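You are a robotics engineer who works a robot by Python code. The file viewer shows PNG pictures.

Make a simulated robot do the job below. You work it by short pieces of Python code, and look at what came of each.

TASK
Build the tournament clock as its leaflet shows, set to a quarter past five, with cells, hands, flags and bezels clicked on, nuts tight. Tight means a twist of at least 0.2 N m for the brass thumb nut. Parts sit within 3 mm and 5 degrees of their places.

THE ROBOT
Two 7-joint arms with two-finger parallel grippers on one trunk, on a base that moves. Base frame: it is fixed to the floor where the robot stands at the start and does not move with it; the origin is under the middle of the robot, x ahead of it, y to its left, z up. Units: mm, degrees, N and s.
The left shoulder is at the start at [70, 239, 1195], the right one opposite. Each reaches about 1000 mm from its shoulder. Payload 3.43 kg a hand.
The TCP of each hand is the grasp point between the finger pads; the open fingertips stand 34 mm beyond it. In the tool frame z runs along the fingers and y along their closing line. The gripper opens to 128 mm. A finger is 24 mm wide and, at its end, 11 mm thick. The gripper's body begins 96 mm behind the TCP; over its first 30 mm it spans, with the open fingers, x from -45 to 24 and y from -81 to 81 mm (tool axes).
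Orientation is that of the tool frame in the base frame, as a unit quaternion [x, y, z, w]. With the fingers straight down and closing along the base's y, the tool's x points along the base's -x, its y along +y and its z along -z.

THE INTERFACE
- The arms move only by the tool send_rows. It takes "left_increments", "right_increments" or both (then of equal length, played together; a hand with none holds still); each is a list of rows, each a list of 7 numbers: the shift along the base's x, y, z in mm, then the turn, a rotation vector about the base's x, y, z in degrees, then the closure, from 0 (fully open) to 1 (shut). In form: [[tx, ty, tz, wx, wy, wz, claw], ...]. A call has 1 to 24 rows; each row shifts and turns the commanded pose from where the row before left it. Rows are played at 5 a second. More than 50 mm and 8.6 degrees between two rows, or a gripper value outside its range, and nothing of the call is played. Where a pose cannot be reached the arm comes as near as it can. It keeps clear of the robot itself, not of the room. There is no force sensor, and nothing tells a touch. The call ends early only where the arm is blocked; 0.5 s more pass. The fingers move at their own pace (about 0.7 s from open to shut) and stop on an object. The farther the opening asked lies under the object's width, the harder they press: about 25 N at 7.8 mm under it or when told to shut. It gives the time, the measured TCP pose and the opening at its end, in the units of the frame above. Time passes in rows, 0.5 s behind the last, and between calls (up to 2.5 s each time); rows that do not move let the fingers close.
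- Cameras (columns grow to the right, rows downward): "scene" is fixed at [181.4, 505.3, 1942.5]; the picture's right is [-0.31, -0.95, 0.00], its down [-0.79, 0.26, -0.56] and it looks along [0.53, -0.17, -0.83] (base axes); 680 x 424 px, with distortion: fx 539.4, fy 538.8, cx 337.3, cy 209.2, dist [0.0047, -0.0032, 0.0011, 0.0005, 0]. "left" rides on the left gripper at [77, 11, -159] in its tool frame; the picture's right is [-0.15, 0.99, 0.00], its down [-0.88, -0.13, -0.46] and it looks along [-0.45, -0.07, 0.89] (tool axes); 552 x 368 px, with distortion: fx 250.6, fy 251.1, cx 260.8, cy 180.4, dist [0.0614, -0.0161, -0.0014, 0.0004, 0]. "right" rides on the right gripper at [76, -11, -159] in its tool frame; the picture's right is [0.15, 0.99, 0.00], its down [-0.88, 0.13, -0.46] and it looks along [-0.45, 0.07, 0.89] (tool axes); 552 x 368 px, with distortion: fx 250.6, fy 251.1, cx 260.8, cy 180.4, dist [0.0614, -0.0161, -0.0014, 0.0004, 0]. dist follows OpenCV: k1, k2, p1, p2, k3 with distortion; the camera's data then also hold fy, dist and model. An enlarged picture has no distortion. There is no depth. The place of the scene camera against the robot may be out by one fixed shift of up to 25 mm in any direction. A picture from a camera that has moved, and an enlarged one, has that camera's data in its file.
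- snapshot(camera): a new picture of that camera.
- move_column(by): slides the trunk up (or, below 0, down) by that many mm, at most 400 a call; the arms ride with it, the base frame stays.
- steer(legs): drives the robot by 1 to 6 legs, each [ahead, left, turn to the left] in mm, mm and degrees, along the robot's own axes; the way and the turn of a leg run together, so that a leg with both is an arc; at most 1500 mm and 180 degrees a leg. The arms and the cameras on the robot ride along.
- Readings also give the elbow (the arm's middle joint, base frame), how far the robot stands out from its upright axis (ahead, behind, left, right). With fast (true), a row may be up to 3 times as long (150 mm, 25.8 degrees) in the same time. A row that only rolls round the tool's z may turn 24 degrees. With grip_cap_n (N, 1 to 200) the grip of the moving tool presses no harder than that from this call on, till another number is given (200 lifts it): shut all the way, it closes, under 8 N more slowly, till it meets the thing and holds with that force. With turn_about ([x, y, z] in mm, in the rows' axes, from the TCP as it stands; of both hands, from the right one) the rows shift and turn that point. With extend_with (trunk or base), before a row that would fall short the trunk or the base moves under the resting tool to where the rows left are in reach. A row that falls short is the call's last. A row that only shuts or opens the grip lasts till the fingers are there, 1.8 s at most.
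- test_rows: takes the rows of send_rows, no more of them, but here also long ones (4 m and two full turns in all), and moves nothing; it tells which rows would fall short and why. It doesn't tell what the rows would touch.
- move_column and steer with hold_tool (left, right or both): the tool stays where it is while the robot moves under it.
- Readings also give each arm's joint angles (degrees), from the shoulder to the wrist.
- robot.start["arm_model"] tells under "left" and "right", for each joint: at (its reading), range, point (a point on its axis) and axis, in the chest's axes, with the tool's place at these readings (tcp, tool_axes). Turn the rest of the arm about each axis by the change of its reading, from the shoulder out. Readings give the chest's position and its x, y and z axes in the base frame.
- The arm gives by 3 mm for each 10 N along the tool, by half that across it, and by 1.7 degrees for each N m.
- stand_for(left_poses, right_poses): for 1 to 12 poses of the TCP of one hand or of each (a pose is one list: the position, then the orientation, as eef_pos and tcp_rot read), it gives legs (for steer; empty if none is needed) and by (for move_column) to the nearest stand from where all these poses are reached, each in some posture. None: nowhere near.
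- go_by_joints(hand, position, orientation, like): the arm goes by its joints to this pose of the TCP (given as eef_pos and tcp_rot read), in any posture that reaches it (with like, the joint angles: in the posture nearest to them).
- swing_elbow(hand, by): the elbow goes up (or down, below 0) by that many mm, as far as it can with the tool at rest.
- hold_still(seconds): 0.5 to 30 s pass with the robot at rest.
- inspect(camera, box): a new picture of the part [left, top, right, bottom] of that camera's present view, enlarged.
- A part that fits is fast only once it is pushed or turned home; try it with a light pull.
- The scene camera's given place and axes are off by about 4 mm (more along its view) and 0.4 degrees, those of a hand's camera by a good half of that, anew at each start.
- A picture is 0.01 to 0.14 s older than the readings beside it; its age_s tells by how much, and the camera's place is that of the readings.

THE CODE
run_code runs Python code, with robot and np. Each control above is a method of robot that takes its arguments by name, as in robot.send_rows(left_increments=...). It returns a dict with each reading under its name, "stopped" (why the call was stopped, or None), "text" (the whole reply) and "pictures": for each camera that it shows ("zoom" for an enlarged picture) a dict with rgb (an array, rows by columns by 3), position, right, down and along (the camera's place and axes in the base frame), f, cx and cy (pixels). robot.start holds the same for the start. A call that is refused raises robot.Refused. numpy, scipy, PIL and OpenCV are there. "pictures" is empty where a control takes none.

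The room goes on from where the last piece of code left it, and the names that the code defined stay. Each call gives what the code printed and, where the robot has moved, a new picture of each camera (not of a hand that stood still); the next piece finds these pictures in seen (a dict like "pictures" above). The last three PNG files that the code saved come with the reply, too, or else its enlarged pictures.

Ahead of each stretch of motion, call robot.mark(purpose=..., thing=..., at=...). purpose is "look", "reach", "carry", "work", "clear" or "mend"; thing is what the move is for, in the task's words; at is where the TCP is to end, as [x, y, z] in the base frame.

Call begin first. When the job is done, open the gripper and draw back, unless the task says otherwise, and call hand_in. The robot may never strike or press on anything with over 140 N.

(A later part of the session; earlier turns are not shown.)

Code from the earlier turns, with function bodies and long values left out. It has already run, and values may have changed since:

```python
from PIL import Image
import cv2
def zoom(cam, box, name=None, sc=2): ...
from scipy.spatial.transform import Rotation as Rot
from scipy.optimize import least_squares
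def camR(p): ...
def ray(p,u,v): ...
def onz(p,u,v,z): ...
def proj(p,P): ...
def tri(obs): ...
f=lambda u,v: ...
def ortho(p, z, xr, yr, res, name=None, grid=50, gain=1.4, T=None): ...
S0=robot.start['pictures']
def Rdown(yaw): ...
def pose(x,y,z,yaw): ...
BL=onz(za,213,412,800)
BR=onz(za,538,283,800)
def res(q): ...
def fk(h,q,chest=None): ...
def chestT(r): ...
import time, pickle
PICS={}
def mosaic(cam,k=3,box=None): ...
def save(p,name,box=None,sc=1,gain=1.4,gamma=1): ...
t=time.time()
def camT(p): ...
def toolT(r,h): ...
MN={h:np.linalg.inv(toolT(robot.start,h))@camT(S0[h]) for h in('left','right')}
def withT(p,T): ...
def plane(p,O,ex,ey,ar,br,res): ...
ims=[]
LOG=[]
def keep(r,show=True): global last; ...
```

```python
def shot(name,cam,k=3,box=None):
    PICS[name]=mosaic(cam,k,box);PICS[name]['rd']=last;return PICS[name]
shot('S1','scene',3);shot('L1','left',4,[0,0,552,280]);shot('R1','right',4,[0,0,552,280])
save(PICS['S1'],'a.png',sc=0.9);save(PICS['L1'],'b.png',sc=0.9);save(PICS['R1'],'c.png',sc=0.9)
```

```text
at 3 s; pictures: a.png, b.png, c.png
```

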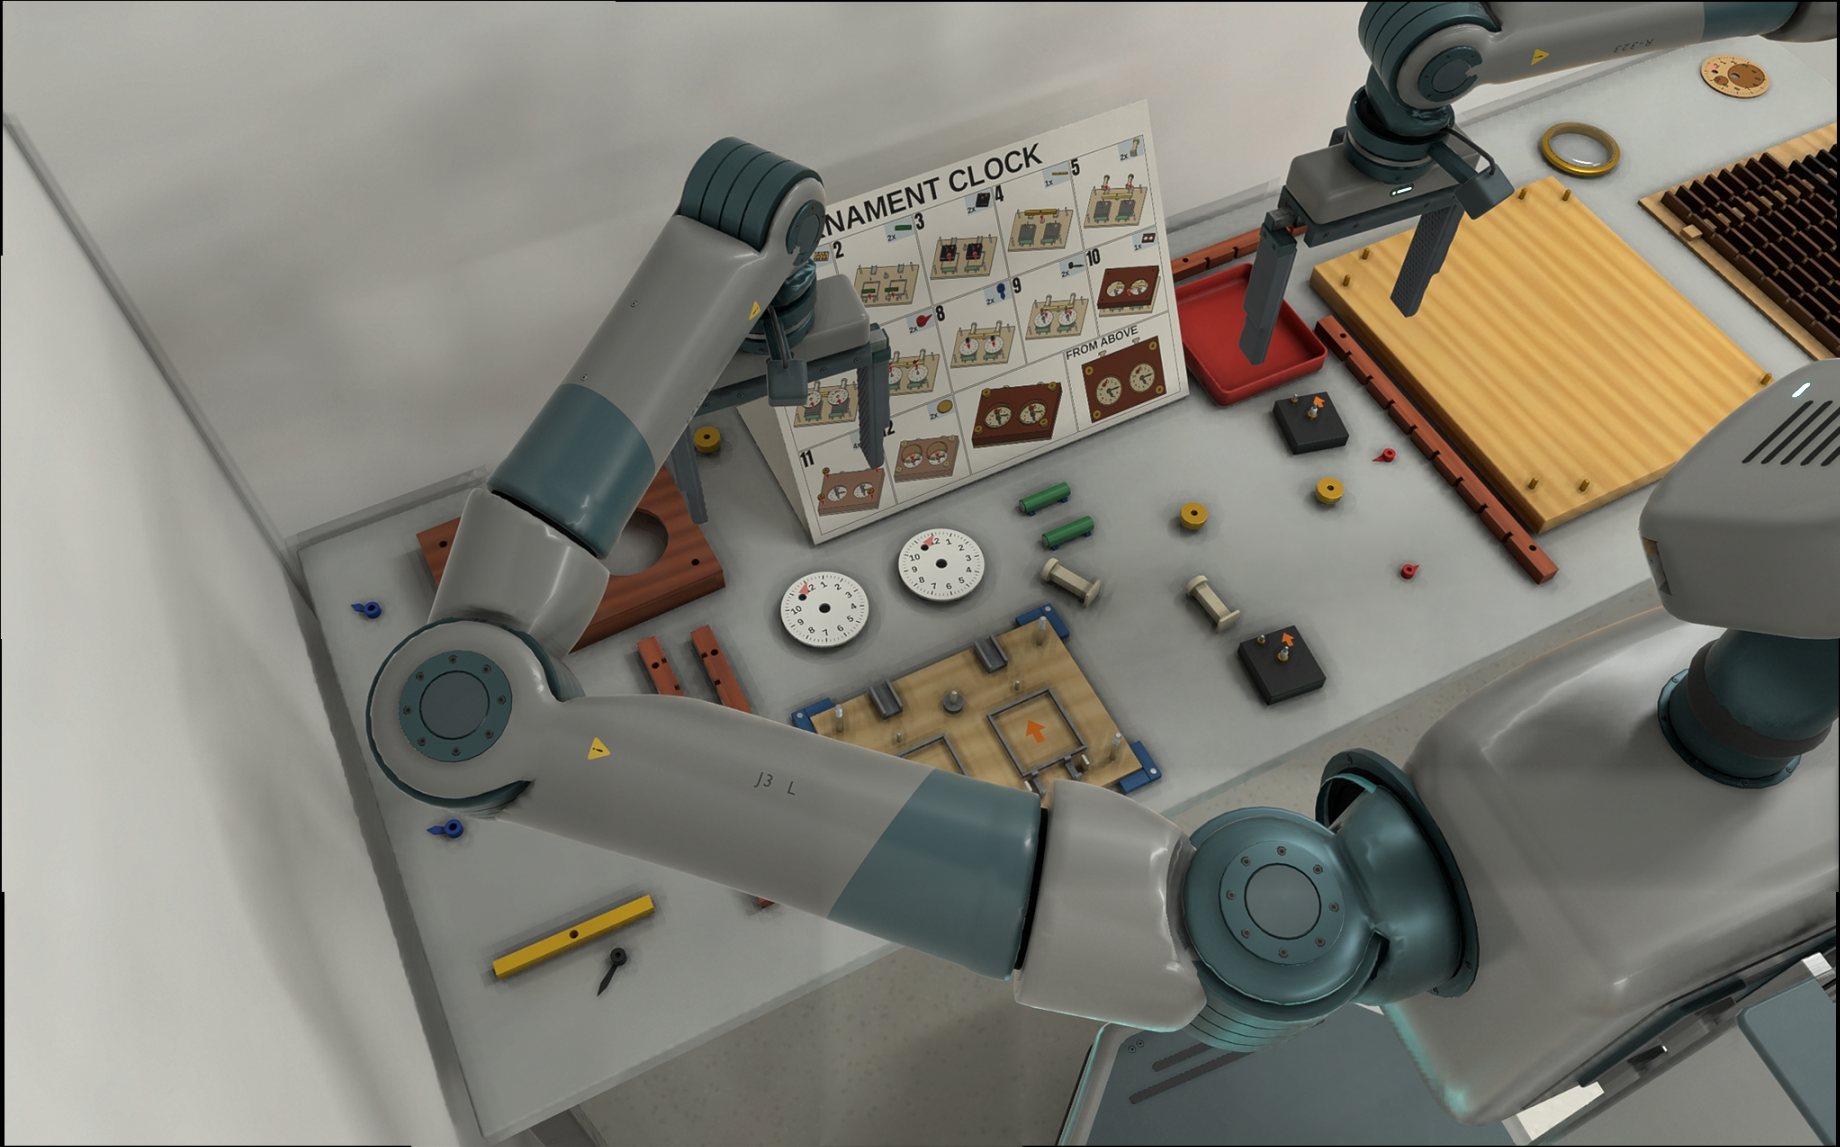

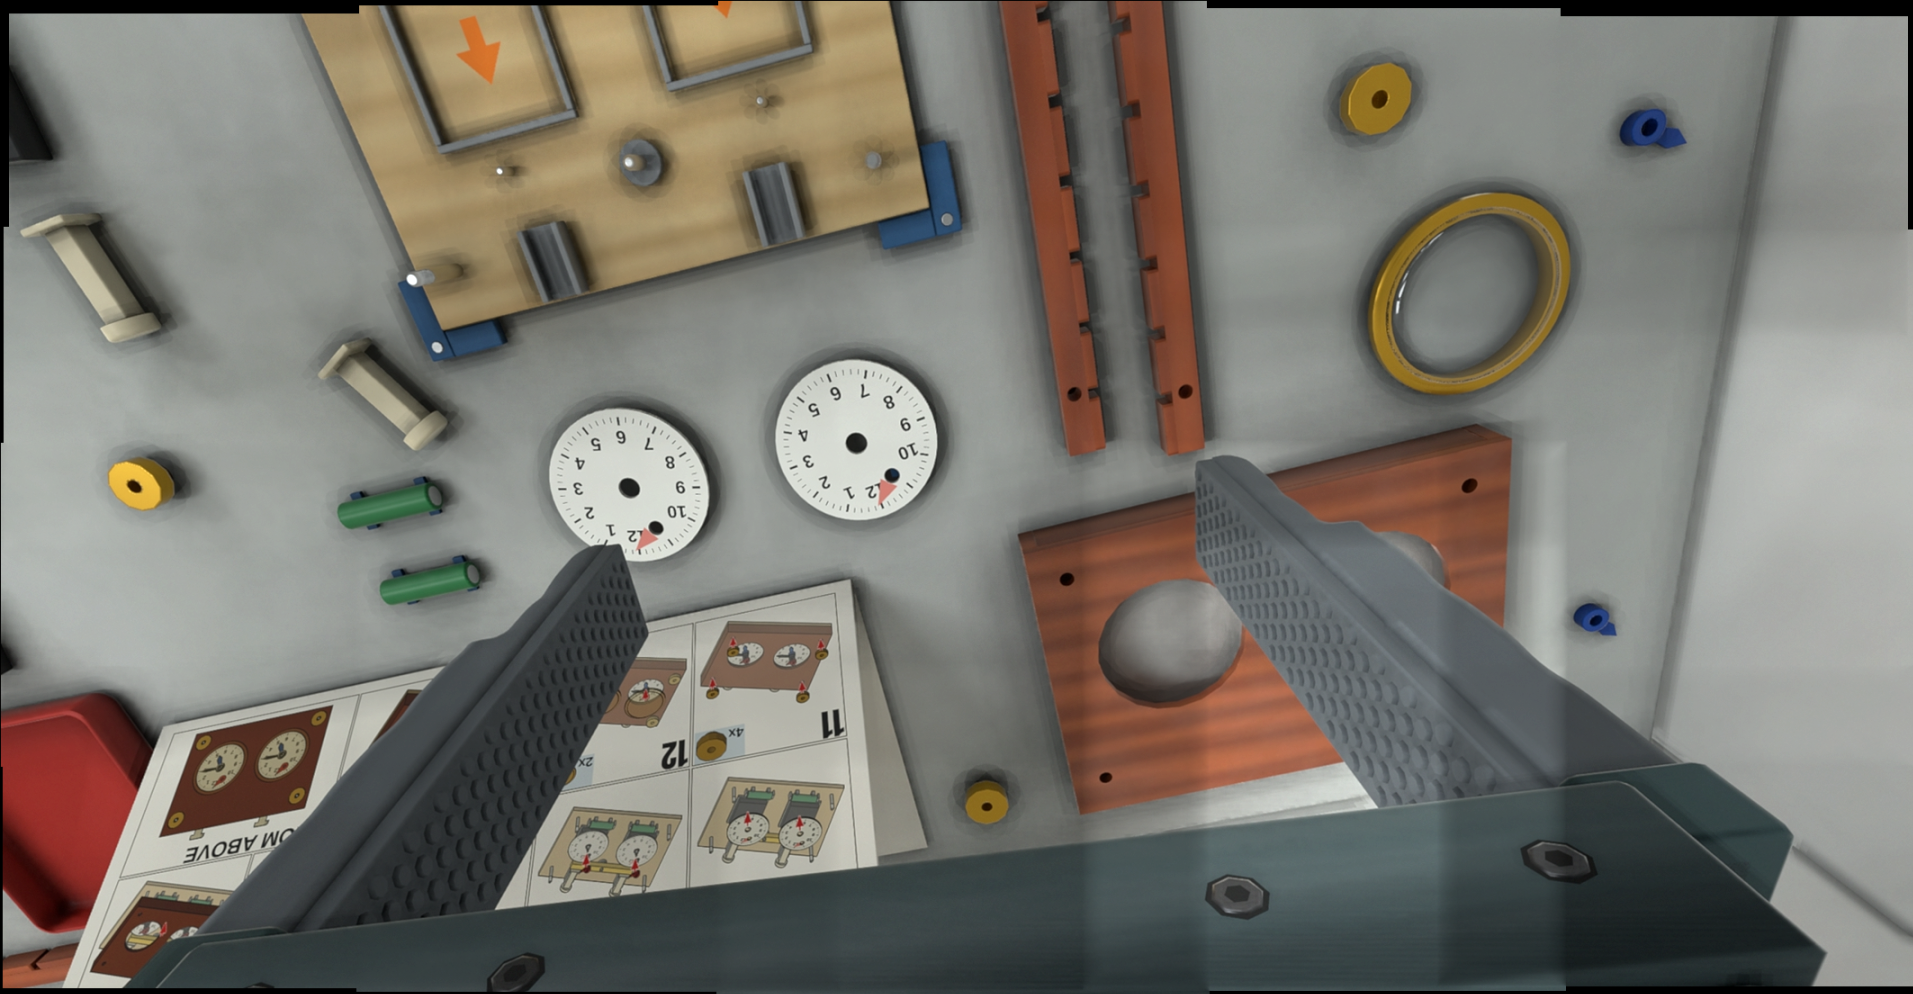

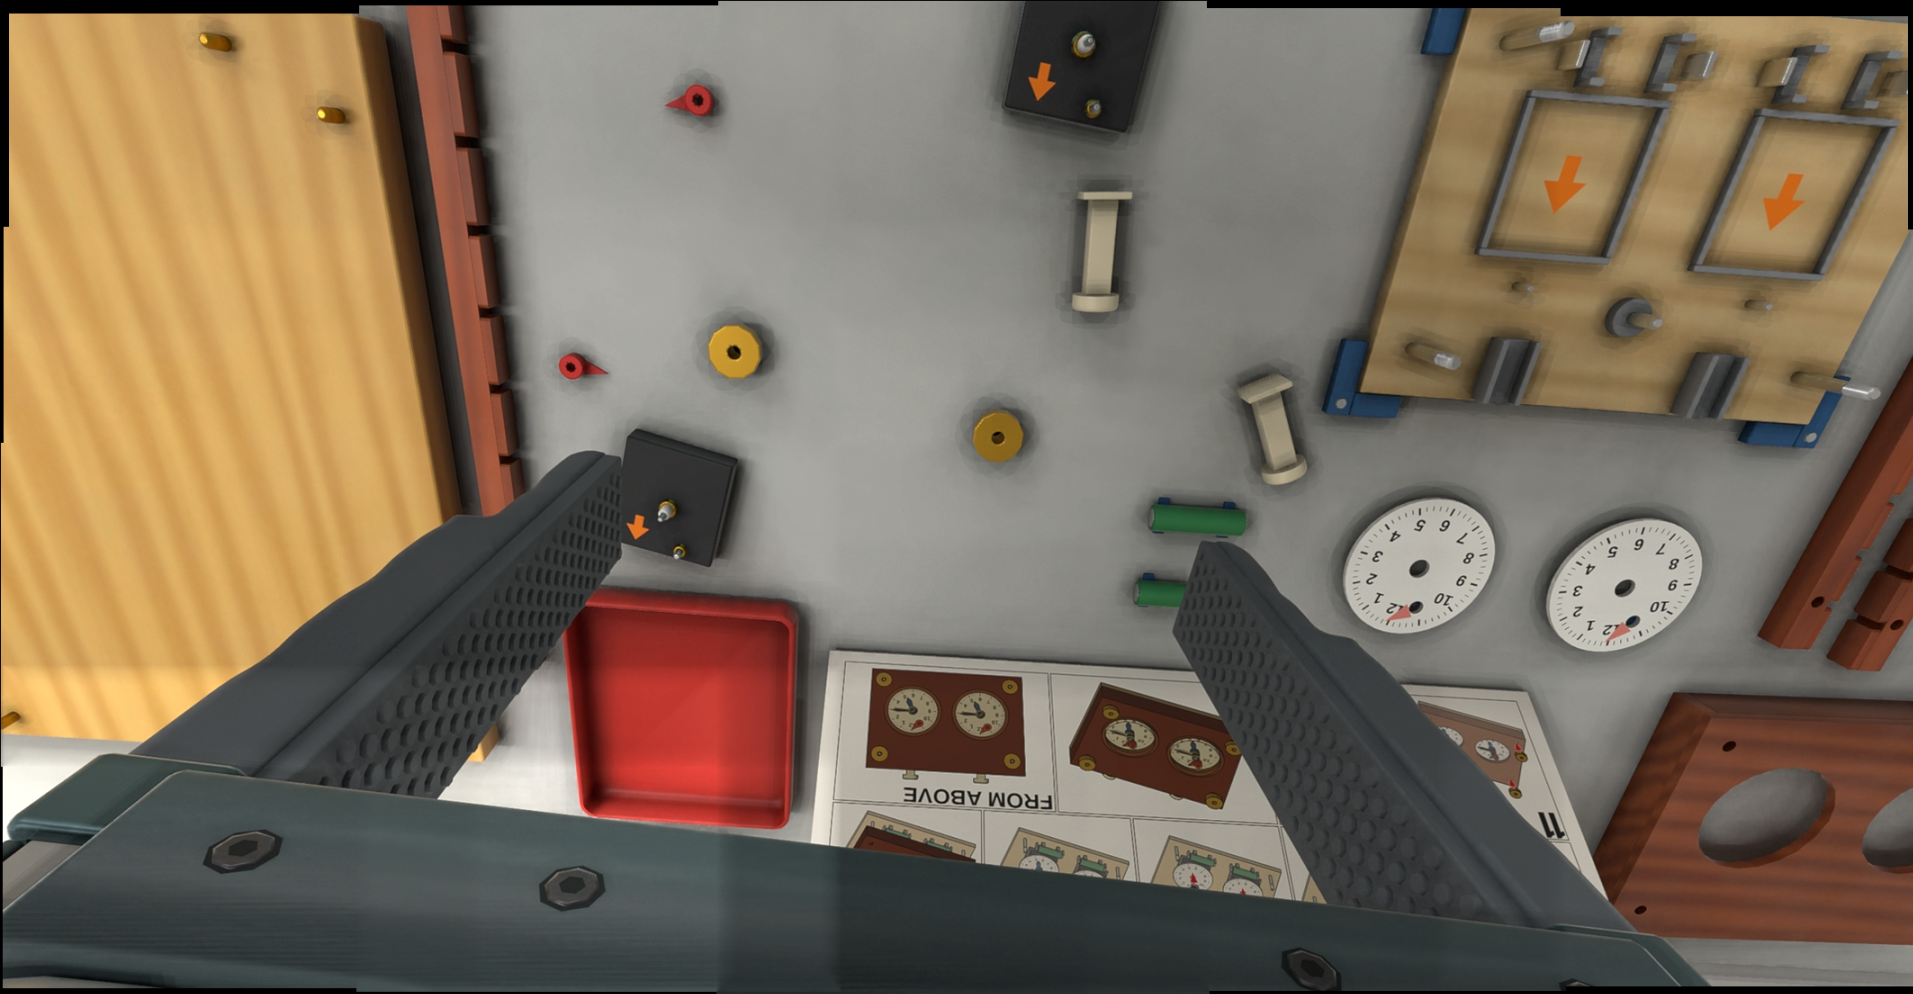

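```python
zoom("scene",[560,0,680,80],'a.png')
zoom("scene",[560,70,680,150],'b.png')
zoom("right",[0,0,130,260],'c.png',2.5)
```

```text
at 3 s; pictures: a.png, b.png, c.png
```

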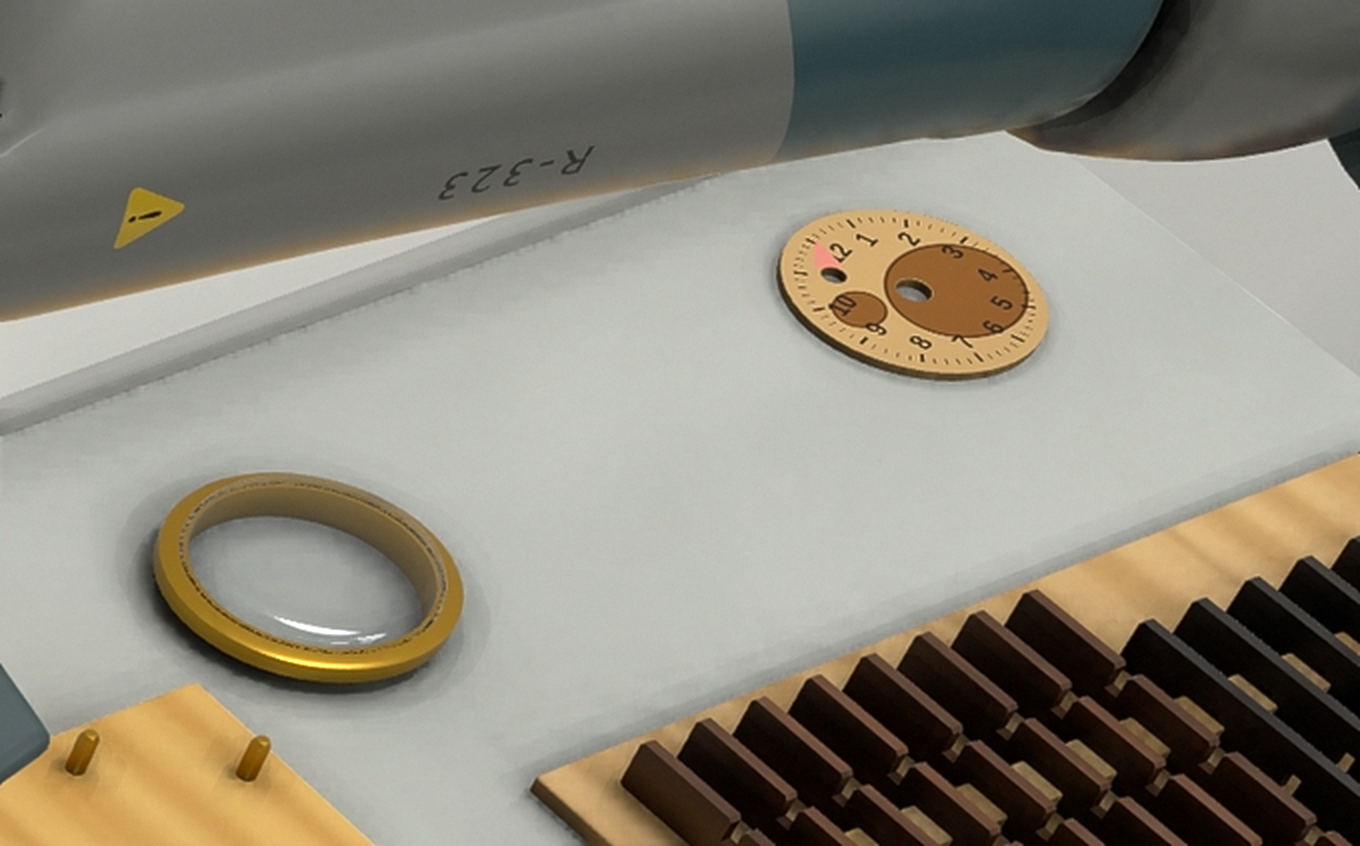

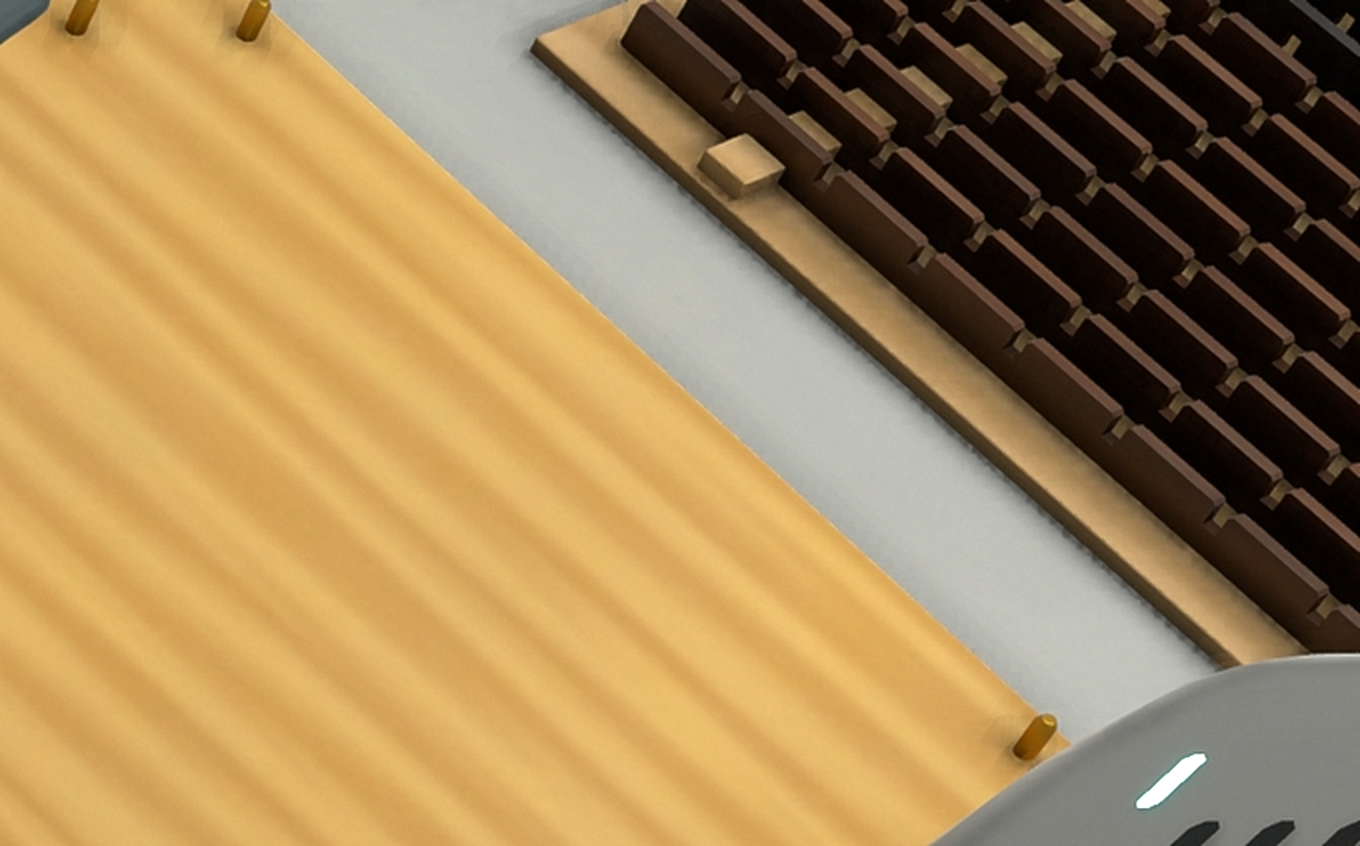

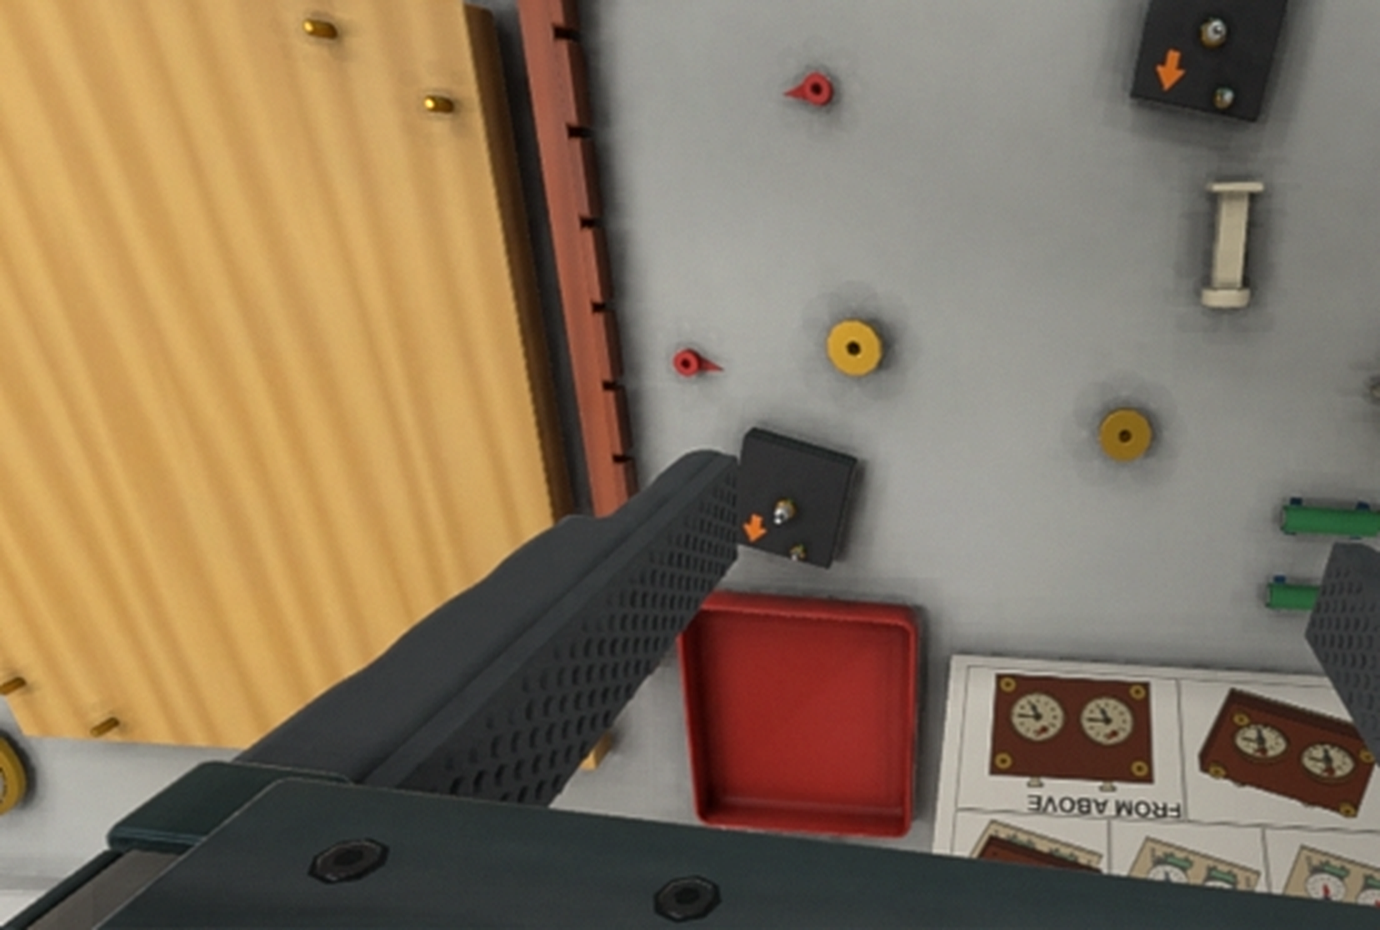

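```python
CAL={'left':np.zeros(6),'right':np.zeros(6),'scene':np.zeros(6)}
CAL['scene'][:3]=camR(PICS['S1']).T@np.array([-9,16,0.])
def T6(v):
    T=np.eye(4);T[:3,:3]=Rot.from_rotvec(np.radians(v[3:])).as_matrix();T[:3,3]=v[:3];return T
POSEFIX={}
def C(n):
    p=PICS[n]; return withT(p,camT(p)@T6(CAL[p['cam']])@T6(POSEFIX.get(n,np.zeros(6))))
ims=[ortho(C(n),812,(600,980),(80,460),0.6) for n in('L1','R1','S1')]
save(np.hstack(ims),'a.png',gain=1)
ortho(C('L1'),812,(680,980),(80,460),0.25,'b.png',20)
for n in ('L1','R1'): print(onz(C(n),856/0.9,443/0.9,812))
print(tri([(C('L1'),856/0.9,443/0.9),(C('R1'),1625/.9,588/.9),(C('S1'),824/.9,608/.9)]))
print(tri([(C('L1'),629/0.9,488/0.9),(C('R1'),1419/.9,568/.9),(C('S1'),941/.9,563/.9)]))
print(tri([(C('L1'),491/0.9,84/0.9),(C('R1'),1555/.9,213/.9),(C('S1'),1029/.9,720/.9),(C('L0'),633,573)]))
```

```text
[876.71 373.99 812.  ]
[892.07 -62.05 812.  ]
(array([878.16, 375.95, 812.91]), [2.515954475998552, 0.5843971419297038, 2.5455414155733234])
(array([892.55, 258.12, 812.49]), [1.979801208609168, 0.7739763725589123, 2.284180971723349])
(array([713.77, 237.33, 810.18]), [1.326889075701561, 0.29196624420185874, 1.7523391707601843, 0.7160467626196226])
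at 3 s; pictures: a.png, b.png
```

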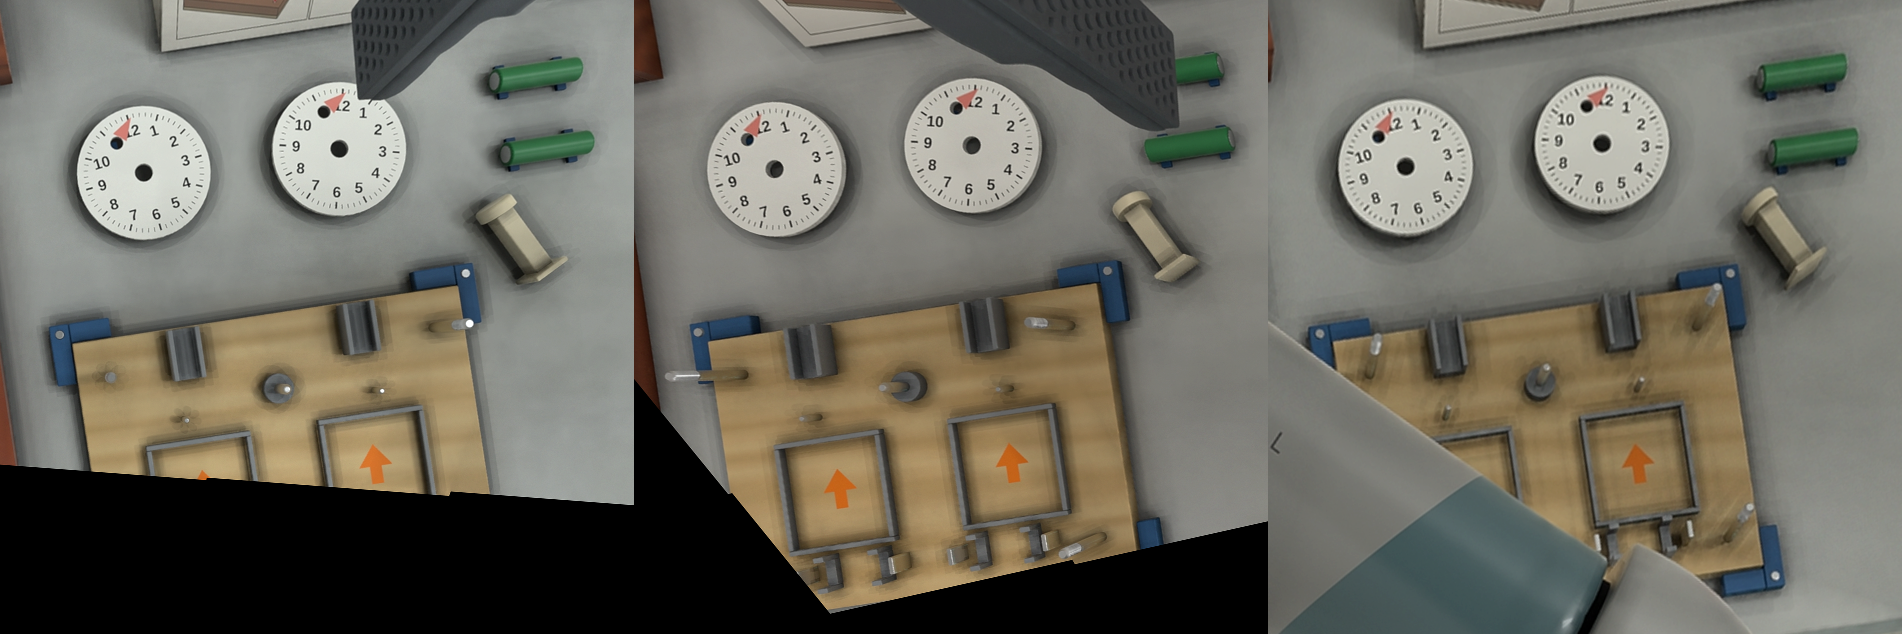

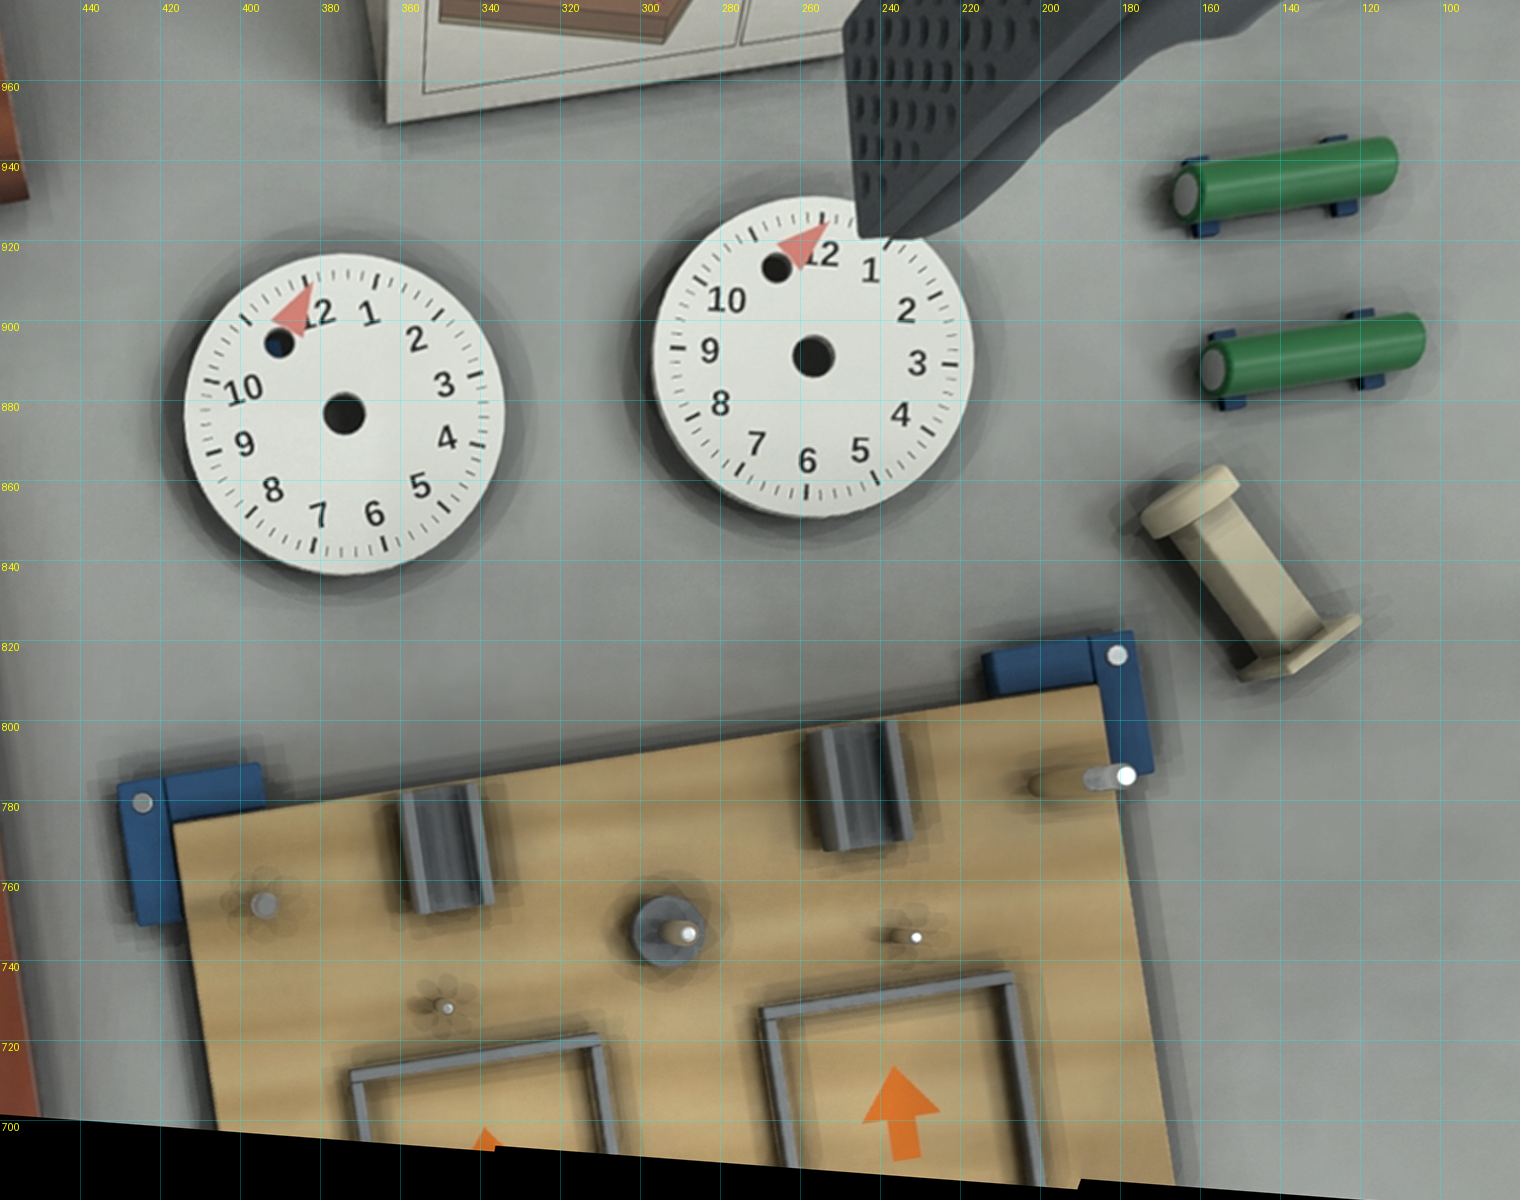

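```python
from scipy.sparse import lil_matrix
FE={}  # name -> dict(P, n, size, ref, obs{pic:uv})
def axes_of(n):
    n=np.array(n,float);ex=np.cross([0,1,0],n);ex/=np.linalg.norm(ex);return ex,np.cross(n,ex)
def addfeat(name,ref,P,size,n=(0,0,1),chan='g'):
    FE[name]=dict(P=np.array(P,float),n=np.array(n,float),size=size,ref=ref,obs={ref:proj(C(ref),P)},chan=chan)
def chanof(im,c):
    im=im.astype(np.float32)
    if c=='g': return im.mean(2)
    if c=='o': return (im[...,0]-im[...,1])/(im.sum(2)+20)*255
def matchfeat(name,pn,search=5,res=0.15,thr=0.85):
    F=FE[name];ex,ey=axes_of(F['n']);s=F['size'];pr=C(F['ref']);p=C(pn)
    o,d=ray(pr,*F['obs'][F['ref']]);P0=o+d*((F['P']-o)@F['n'])/(d@F['n'])
    cs=proj(p,[F['P']+a*s*ex+b*s*ey for a in(-1,1) for b in(-1,1)]);H,W=p['rgb'].shape[:2]
    if (F['P']-p['position'])@p['along']<=0 or cs.min()<2 or cs[:,0].max()>W-2 or cs[:,1].max()>H-2: return None
    n1=int(s/res);n2=n1+int(search/res)
    A=chanof(plane(pr,P0,ex,ey,(-n1*res,(n1+.5)*res),(-n1*res,(n1+.5)*res),res),F['chan'])
    B=chanof(plane(p,F['P'],ex,ey,(-n2*res,(n2+.5)*res),(-n2*res,(n2+.5)*res),res),F['chan'])
    A=cv2.GaussianBlur(A,(0,0),0.3/res);B=cv2.GaussianBlur(B,(0,0),0.3/res)
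    M=cv2.matchTemplate(B,A,cv2.TM_CCOEFF_NORMED);j,i=np.unravel_index(M.argmax(),M.shape)
    if M[j,i]<thr or min(i,j)<1 or i>M.shape[1]-2 or j>M.shape[0]-2: return None
    di=(M[j,i-1]-M[j,i+1])/(2*(M[j,i-1]-2*M[j,i]+M[j,i+1]));dj=(M[j-1,i]-M[j+1,i])/(2*(M[j-1,i]-2*M[j,i]+M[j+1,i]))
    Q=F['P']+ex*(i+di-(n2-n1))*res+ey*(j+dj-(n2-n1))*res
    return proj(p,Q),M[j,i]
def matchall(pn,search=5,names=None,thr=0.85):
    k=0
    for name in (names or FE):
        F=FE[name]
        if F['ref']==pn or F.get('gone'): continue
        m=matchfeat(name,pn,search,thr=thr)
        if m is not None: F['obs'][pn]=m[0];k+=1
        else: F['obs'].pop(pn,None)
    return k
o2=lambda u,v,z:[980-v*.25,460-u*.25,z]
for i,(u,v) in enumerate([(369,313),(416,338),(445,384),(447,437),(420,485),(375,513),(319,515),(273,490),(245,443),(243,390)]): addfeat('dA%d'%(i+1),'L1',o2(u,v,812),5)
for i,(u,v) in enumerate([(871,270),(906,310),(917,363),(901,414),(860,450),(808,461),(757,443),(720,403),(709,350),(726,300)]): addfeat('dB%d'%(i+1),'L1',o2(u,v,812),5)
addfeat('jFL','L1',onz(C('L1'),947/.9,219/.9,808),4);addfeat('jFR','L1',onz(C('L1'),437/.9,347/.9,808),4)
addfeat('jNL','L0',onz(C('L0'),851,376,808),4);addfeat('jNR','S1',onz(C('S1'),1154/.9,772/.9,808),4)
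addfeat('arR','L1',onz(C('L1'),480/.9,52/.9,810),15,chan='o');addfeat('arL','L0',onz(C('L0'),773,519,810),15,chan='o')
# leaflet
e=(BR-BL)/np.linalg.norm(BR-BL);nn=np.array([-e[1],e[0],0]);upv=np.array([0,0,1])*np.cos(np.radians(30))+nn*np.sin(np.radians(30));LN=np.cross(e,upv)
ims=[plane(C(n),BL,e,upv,(-10,430),(-10,307),0.5)[::-1] for n in('S1','L1','R1')]
save(np.vstack([np.hstack(ims[:2]),np.hstack([ims[2],ims[2]*0])]),'a.png')
print(LN)
```

```text
[-0.86 -0.12  0.5 ]
at 3 s; pictures: a.png
```

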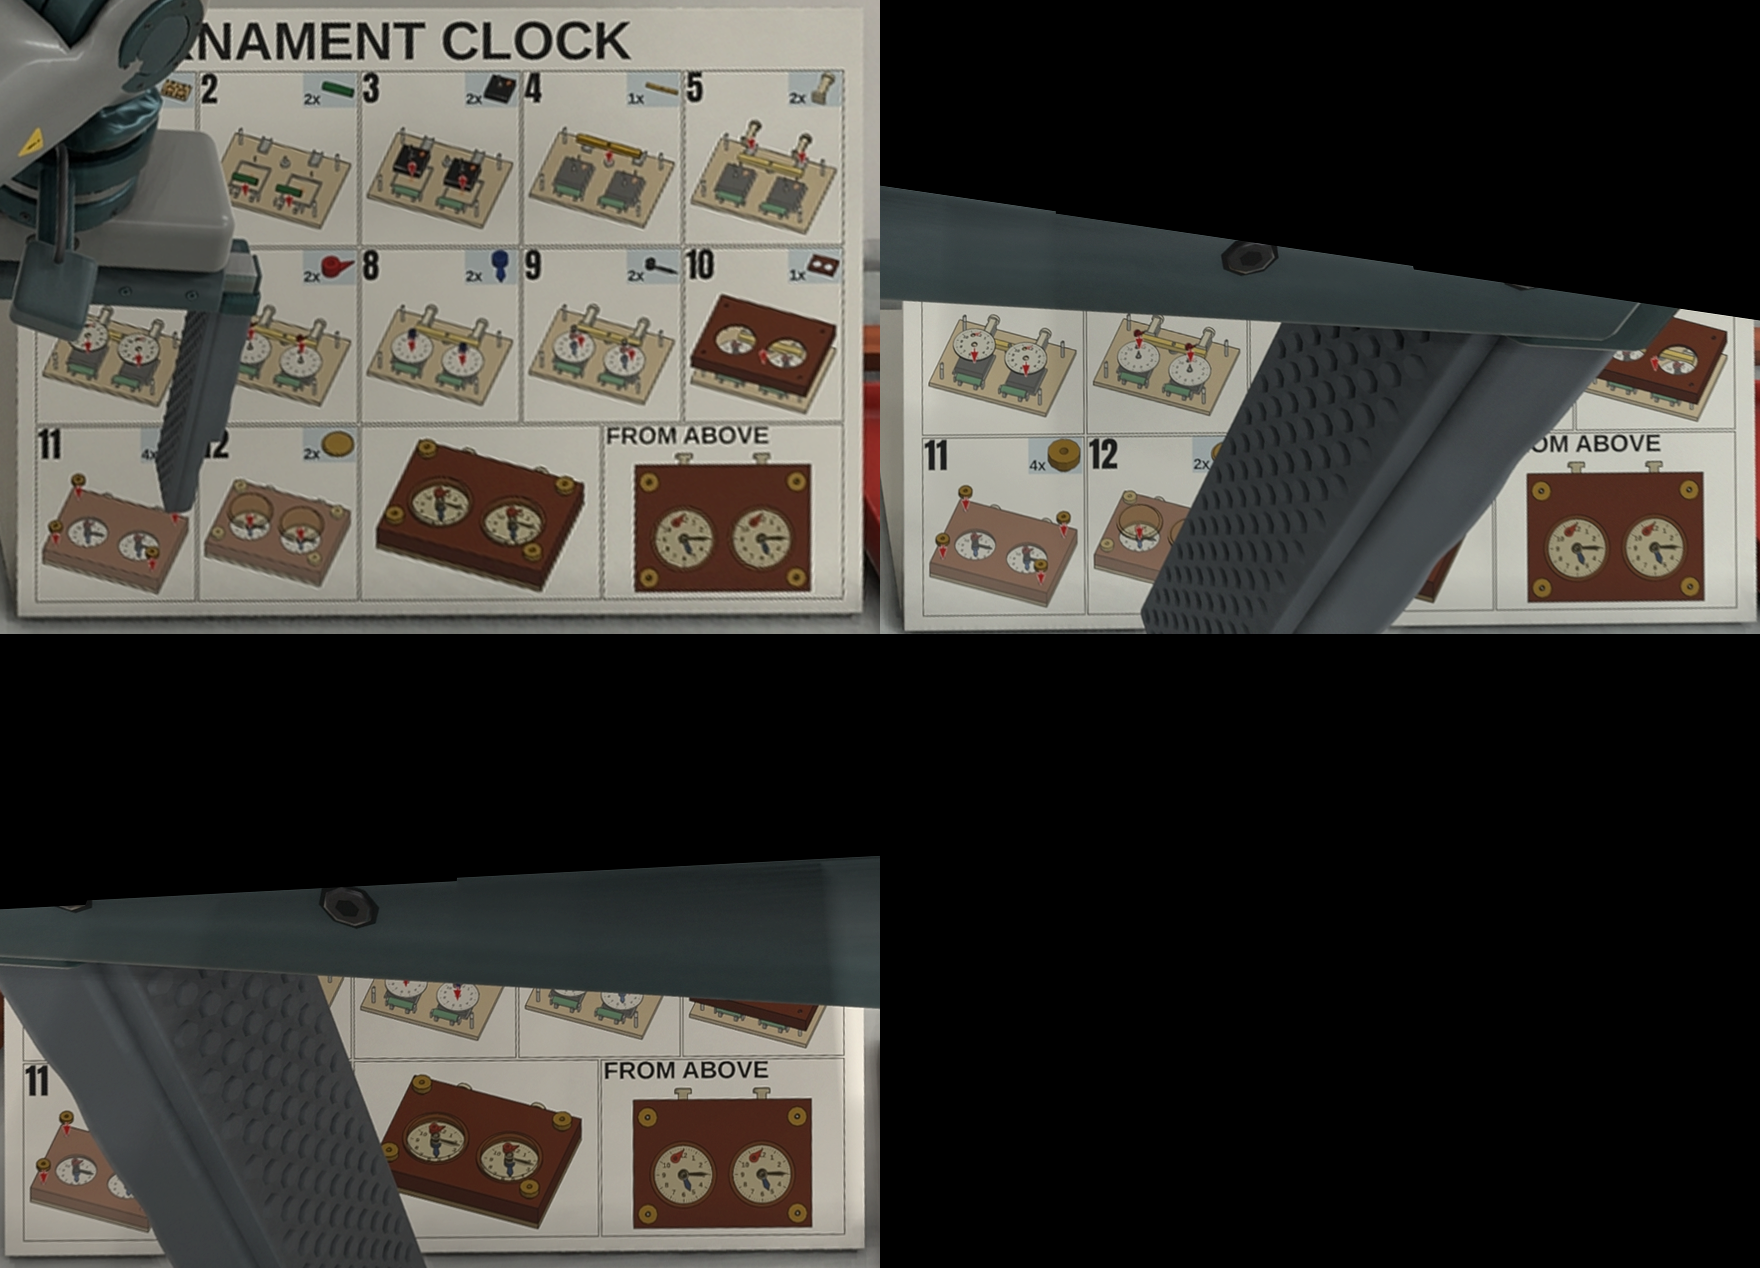

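```python
shot('S1z','scene',6,[260,25,450,205])
G=plane(C('S1z'),BL,e,upv,(-10,430),(-10,307),0.5)[::-1]
g=cv2.cvtColor(G,cv2.COLOR_RGB2GRAY);mask=np.zeros_like(g);mask[25:595,290:835]=255;mask[425:595,40:130]=255;mask[470:595,215:300]=255
pts=cv2.goodFeaturesToTrack(g,70,0.02,38,mask=mask,blockSize=15)[:,0]
for i,(u,v) in enumerate(pts): addfeat('lf%d'%i,'S1z',BL+e*(u*.5-10)+upv*(306.5-v*.5),9,LN)
addfeat('mA','R1',onz(C('R1'),1042/.9,82/.9,817),9,chan='o');addfeat('mB','R1',onz(C('R1'),637/.9,527/.9,817),9,chan='o')
for n in('L0','R0','L1','R1','S1'): print(n,matchall(n,9,[k for k in FE if not(n=='S1' and k[:2]=='lf')]))
SIG=dict(pos=0.15,ang=0.015)
def BA(verbose=True,planar=True):
    fs=[k for k in FE if len({('S' if PICS[n]['cam']=='scene' else n) for n in FE[k]['obs']})>=2]
    pn=sorted({n for k in fs for n in FE[k]['obs']});hp=[n for n in pn if PICS[n]['cam']!='scene']
    cams=['left','right','scene'];ic={c:6*i for i,c in enumerate(cams)};ip={n:18+6*i for i,n in enumerate(hp)};o=18+6*len(hp);iF={k:o+3*i for i,k in enumerate(fs)}
    x0=np.concatenate([CAL[c] for c in cams]+[POSEFIX.get(n,np.zeros(6)) for n in hp]+[FE[k]['P'] for k in fs])
    ob={n:[k for k in fs if n in FE[k]['obs']] for n in pn}
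    idx={n:np.array([[iF[k],iF[k]+1,iF[k]+2] for k in ob[n]]) for n in pn};uv={n:np.array([FE[k]['obs'][n] for k in ob[n]]) for n in pn};T0={n:camT(PICS[n]) for n in pn}
    flat=[[k for k in fs if k[:2]==g_] for g_ in('dA','dB','ar')]+[[k for k in fs if k[0]=='j']]
    def resid(x,parts=False):
        out=[];d={}
        for n in pn:
            p=PICS[n];T=T0[n]@T6(x[ic[p['cam']]:ic[p['cam']]+6])
            if n in ip: T=T@T6(x[ip[n]:ip[n]+6])
            c=(x[idx[n]]-T[:3,3])@T[:3,:3];r=c[:,:2]/c[:,2:]*p['f']+[p['cx'],p['cy']]-uv[n]
            d[n]=r;out.append(r.ravel()/0.4)
        if parts: return d
        for c in cams: out.append(x[ic[c]:ic[c]+6]/(np.array([2,2,2,.25,.25,.25]) if c!='scene' else np.array([20,20,20,.5,.5,.5])))
        for n in hp: out.append(x[ip[n]:ip[n]+6]/np.repeat([SIG['pos'],SIG['ang']],3))
        for g_ in flat:
            if len(g_)>1: z=x[[iF[k]+2 for k in g_]];out.append((z-z.mean())/0.05)
        return np.concatenate(out)
    r=least_squares(resid,x0,loss='soft_l1',f_scale=2,x_scale='jac',max_nfev=40)
    x=r.x
    for c in cams: CAL[c]=x[ic[c]:ic[c]+6].copy()
    for n in hp: POSEFIX[n]=x[ip[n]:ip[n]+6].copy()
    for k in fs: FE[k]['P']=x[iF[k]:iF[k]+3].copy()
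    d=resid(x,True)
    cov=np.linalg.pinv(r.jac.T@r.jac)
    if verbose:
        np.set_printoptions(precision=3)
        for c in cams: print(c,CAL[c],'+-',np.sqrt(np.diag(cov)[ic[c]:ic[c]+6]))
        for n in pn: print(n,len(ob[n]),'rms %.2f'%np.sqrt((d[n]**2).mean()),POSEFIX.get(n,''),[k for k,q in zip(ob[n],d[n]) if np.hypot(*q)>2.5])
        np.set_printoptions(precision=2)
        for k in('arL','arR','jFL','jFR','jNL','jNR','dA1','dB2','mA','mB'): print(k,FE[k]['P'],end='; ')
        print('cost',r.cost)
    return {n:dict(zip(ob[n],d[n])) for n in pn}
d=BA()
for n in('L0','R0','L1','R1','S1'): print(n,matchall(n,3,[k for k in FE if not(n=='S1' and k[:2]=='lf')]))
d=BA()
save(G,'a.png')
```

```text
L0 3
R0 4
L1 17
R1 40
S1 25
left [-0.527  0.943 -1.135 -0.148 -0.107  0.005] +- [1.42  1.534 1.515 0.097 0.084 0.055]
right [ 0.421 -0.732  1.209 -0.031 -0.014 -0.05 ] +- [1.553 1.606 1.547 0.085 0.062 0.055]
scene [-10.832   9.126  -1.671  -0.055   0.144  -0.277] +- [2.737 2.674 1.882 0.104 0.113 0.058]
L0 5 rms 0.10 [ 0.028  0.049  0.014 -0.004  0.002  0.001] []
L1 40 rms 0.04 [-0.031 -0.044 -0.02   0.003 -0.003 -0.001] []
R0 4 rms 0.16 [-0.014 -0.054 -0.026  0.005  0.001 -0.005] []
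R1 42 rms 0.04 [ 0.016  0.05   0.033 -0.005 -0.001  0.004] []
S1 25 rms 0.09  []
S1z 23 rms 0.05  []
arL [687.79 335.95 811.85]; arR [703.19 233.21 811.85]; jFL [780.85 423.31 809.5 ]; jFR [817.96 177.1  809.5 ]; jNL [600.21 395.72 809.5 ]; jNR [634.97 154.11 808.  ]; dA1 [902.77 366.3  814.52]; dB2 [903.5  232.17 814.54]; mA [717.09 -13.41 819.29]; mB [ 960.07 -167.33  819.99]; cost 5.201689769898946
L0 3
R0 4
L1 17
R1 40
S1 25
left [-0.531  0.963 -1.153 -0.144 -0.104  0.007] +- [1.421 1.536 1.518 0.097 0.084 0.055]
right [ 0.425 -0.747  1.229 -0.03  -0.011 -0.048] +- [1.554 1.608 1.55  0.085 0.062 0.055]
scene [-10.984   9.155  -1.607  -0.055   0.15   -0.277] +- [2.736 2.675 1.883 0.104 0.113 0.058]
L0 5 rms 0.11 [ 0.028  0.049  0.013 -0.004  0.002  0.001] []
L1 40 rms 0.04 [-0.031 -0.043 -0.019  0.003 -0.003 -0.001] []
R0 4 rms 0.15 [-0.014 -0.053 -0.026  0.005  0.001 -0.004] []
R1 42 rms 0.04 [ 0.017  0.049  0.033 -0.005 -0.001  0.004] []
S1 25 rms 0.09  []
S1z 23 rms 0.04  []
arL [687.77 335.97 811.86]; arR [703.17 233.22 811.86]; jFL [780.84 423.33 809.51]; jFR [817.93 177.12 809.51]; jNL [600.19 395.73 809.51]; jNR [634.97 154.11 808.  ]; dA1 [902.75 366.31 814.54]; dB2 [903.48 232.18 814.55]; mA [717.07 -13.38 819.3 ]; mB [ 960.02 -167.28  820.04]; cost 5.195537310946058
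at 3 s; pictures: a.png
```

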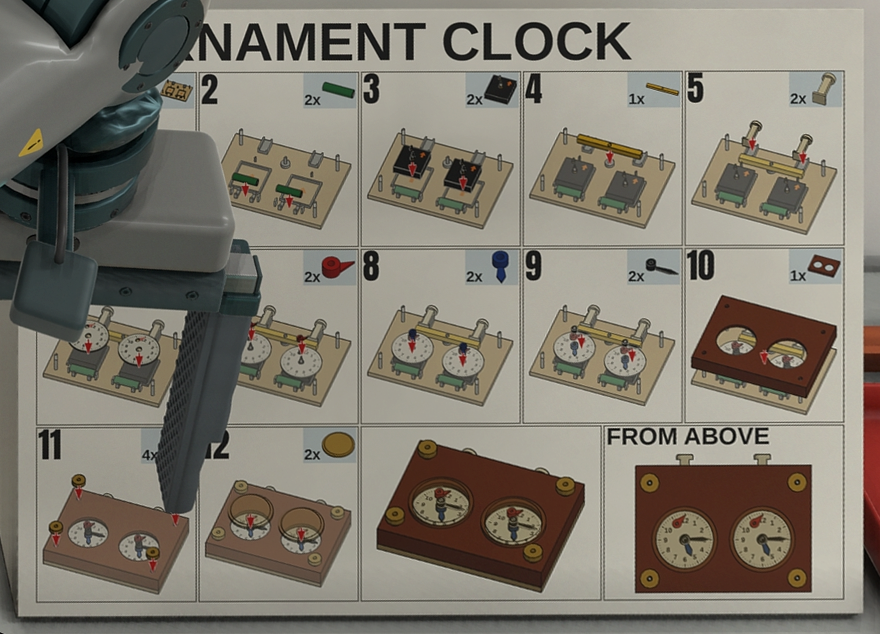

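```python
POSEFIX['L0f']=POSEFIX['L0'];POSEFIX['R0f']=POSEFIX['R0']
def plateT():
    a=FE['jFL']['P']-FE['jFR']['P'];yaw=np.degrees(np.arctan2(-a[0],a[1]))
    T=np.eye(4);T[:3,:3]=Rot.from_euler('z',yaw,degrees=True).as_matrix();T[:3,3]=(FE['arL']['P']+FE['arR']['P'])/2
    return T,yaw
PT,PYAW=plateT();print(PT,PYAW)
def W(u,v,w=0): return PT[:3,:3]@np.array([u,v,w],float)+PT[:3,3]
def U(P): return (np.asarray(P)-PT[:3,3])@PT[:3,:3]
def look(p,P,half,size=600,up=(1,0,0)):
    # virtual camera at the same place, aimed at P
    P=np.array(P,float);o=np.array(p['position']);z=P-o;D=np.linalg.norm(z);z/=D
    up=np.array(up,float);y=-(up-z*(up@z));y/=np.linalg.norm(y);x=np.cross(y,z)
    f=size/2/half*D;q=dict(position=o,right=x,down=y,along=z,f=f,cx=size/2,cy=size/2)
    im=plane(p,o+z*D,x,y,(-half,half-1e-6),(-half,half-1e-6),2*half/size);q['rgb']=im;return q
def box3(a,b,T=None):
    c=np.array([[x,y,z] for x in(a[0],b[0]) for y in(a[1],b[1]) for z in(a[2],b[2])],float)
    if T is not None: c=c@T[:3,:3].T+T[:3,3]
    return [c[[0,1,3,2,0]],c[[4,5,7,6,4]]]+[c[[i,i+4]] for i in range(4)]
def circ(c,r,n=(0,0,1)):
    n=np.array(n,float);n/=np.linalg.norm(n);a=np.cross(n,[1,0,0] if abs(n[0])<.9 else [0,1,0]);a/=np.linalg.norm(a);b=np.cross(n,a)
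    t=np.linspace(0,2*np.pi,49);return [np.array(c)+r*(np.cos(t)[:,None]*a+np.sin(t)[:,None]*b)]
def draw(q,lines=(),gain=1.5,gamma=0.85,col=(0,255,0),ticks=True):
    a=(np.clip(q['rgb']/255.*gain,0,1)**gamma*255).astype(np.uint8).copy();b=a.copy()
    for l in lines: cv2.polylines(b,[np.round(proj(q,l)*16).astype(np.int32)],False,col,1,cv2.LINE_AA,4)
    a=cv2.addWeighted(a,.3,b,.7,0)
    if ticks:
        for t in range(100,max(a.shape[:2]),100):
            cv2.line(a,(t,0),(t,8),(255,255,0));cv2.line(a,(0,t),(8,t),(255,255,0))
    return a
def views(ns,P,half,lines=(),name='a.png',size=600,up=None,cols=3,**kw):
    global VQ
    if up is None: up=PT[:3,0]
    VQ=[look(C(n) if isinstance(n,str) else n,P,half,size,up) for n in ns];ims=[draw(q,lines,**kw) for q in VQ]
    cols=min(cols,len(ims))
    while len(ims)%cols: ims.append(ims[0]*0)
    Image.fromarray(np.vstack([np.hstack(ims[i:i+cols]) for i in range(0,len(ims),cols)])).save(name)
    return VQ
shot('R1z','right',6,[330,0,552,190]);POSEFIX['R1z']=POSEFIX['R1']
shot('L1z','left',6,[80,0,290,190]);POSEFIX['L1z']=POSEFIX['L1']
shot('S1p','scene',6,[280,170,460,300])
V1=views(['L0f','R0f','R1z'],W(-45,52,7),36,size=620)
V2=views(['L0f','S1p','R1z'],W(-45,-45,7),36,name='b.png',size=620)
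V3=views(['L1z','S1p','R1z'],[912,135,812],45,name='c.png',size=620)
```

```text
[[  0.99  -0.15   0.   695.47]
 [  0.15   0.99   0.   284.6 ]
 [  0.     0.     1.   811.86]
 [  0.     0.     0.     1.  ]] 8.568809350540855
at 3 s; pictures: a.png, b.png, c.png
```

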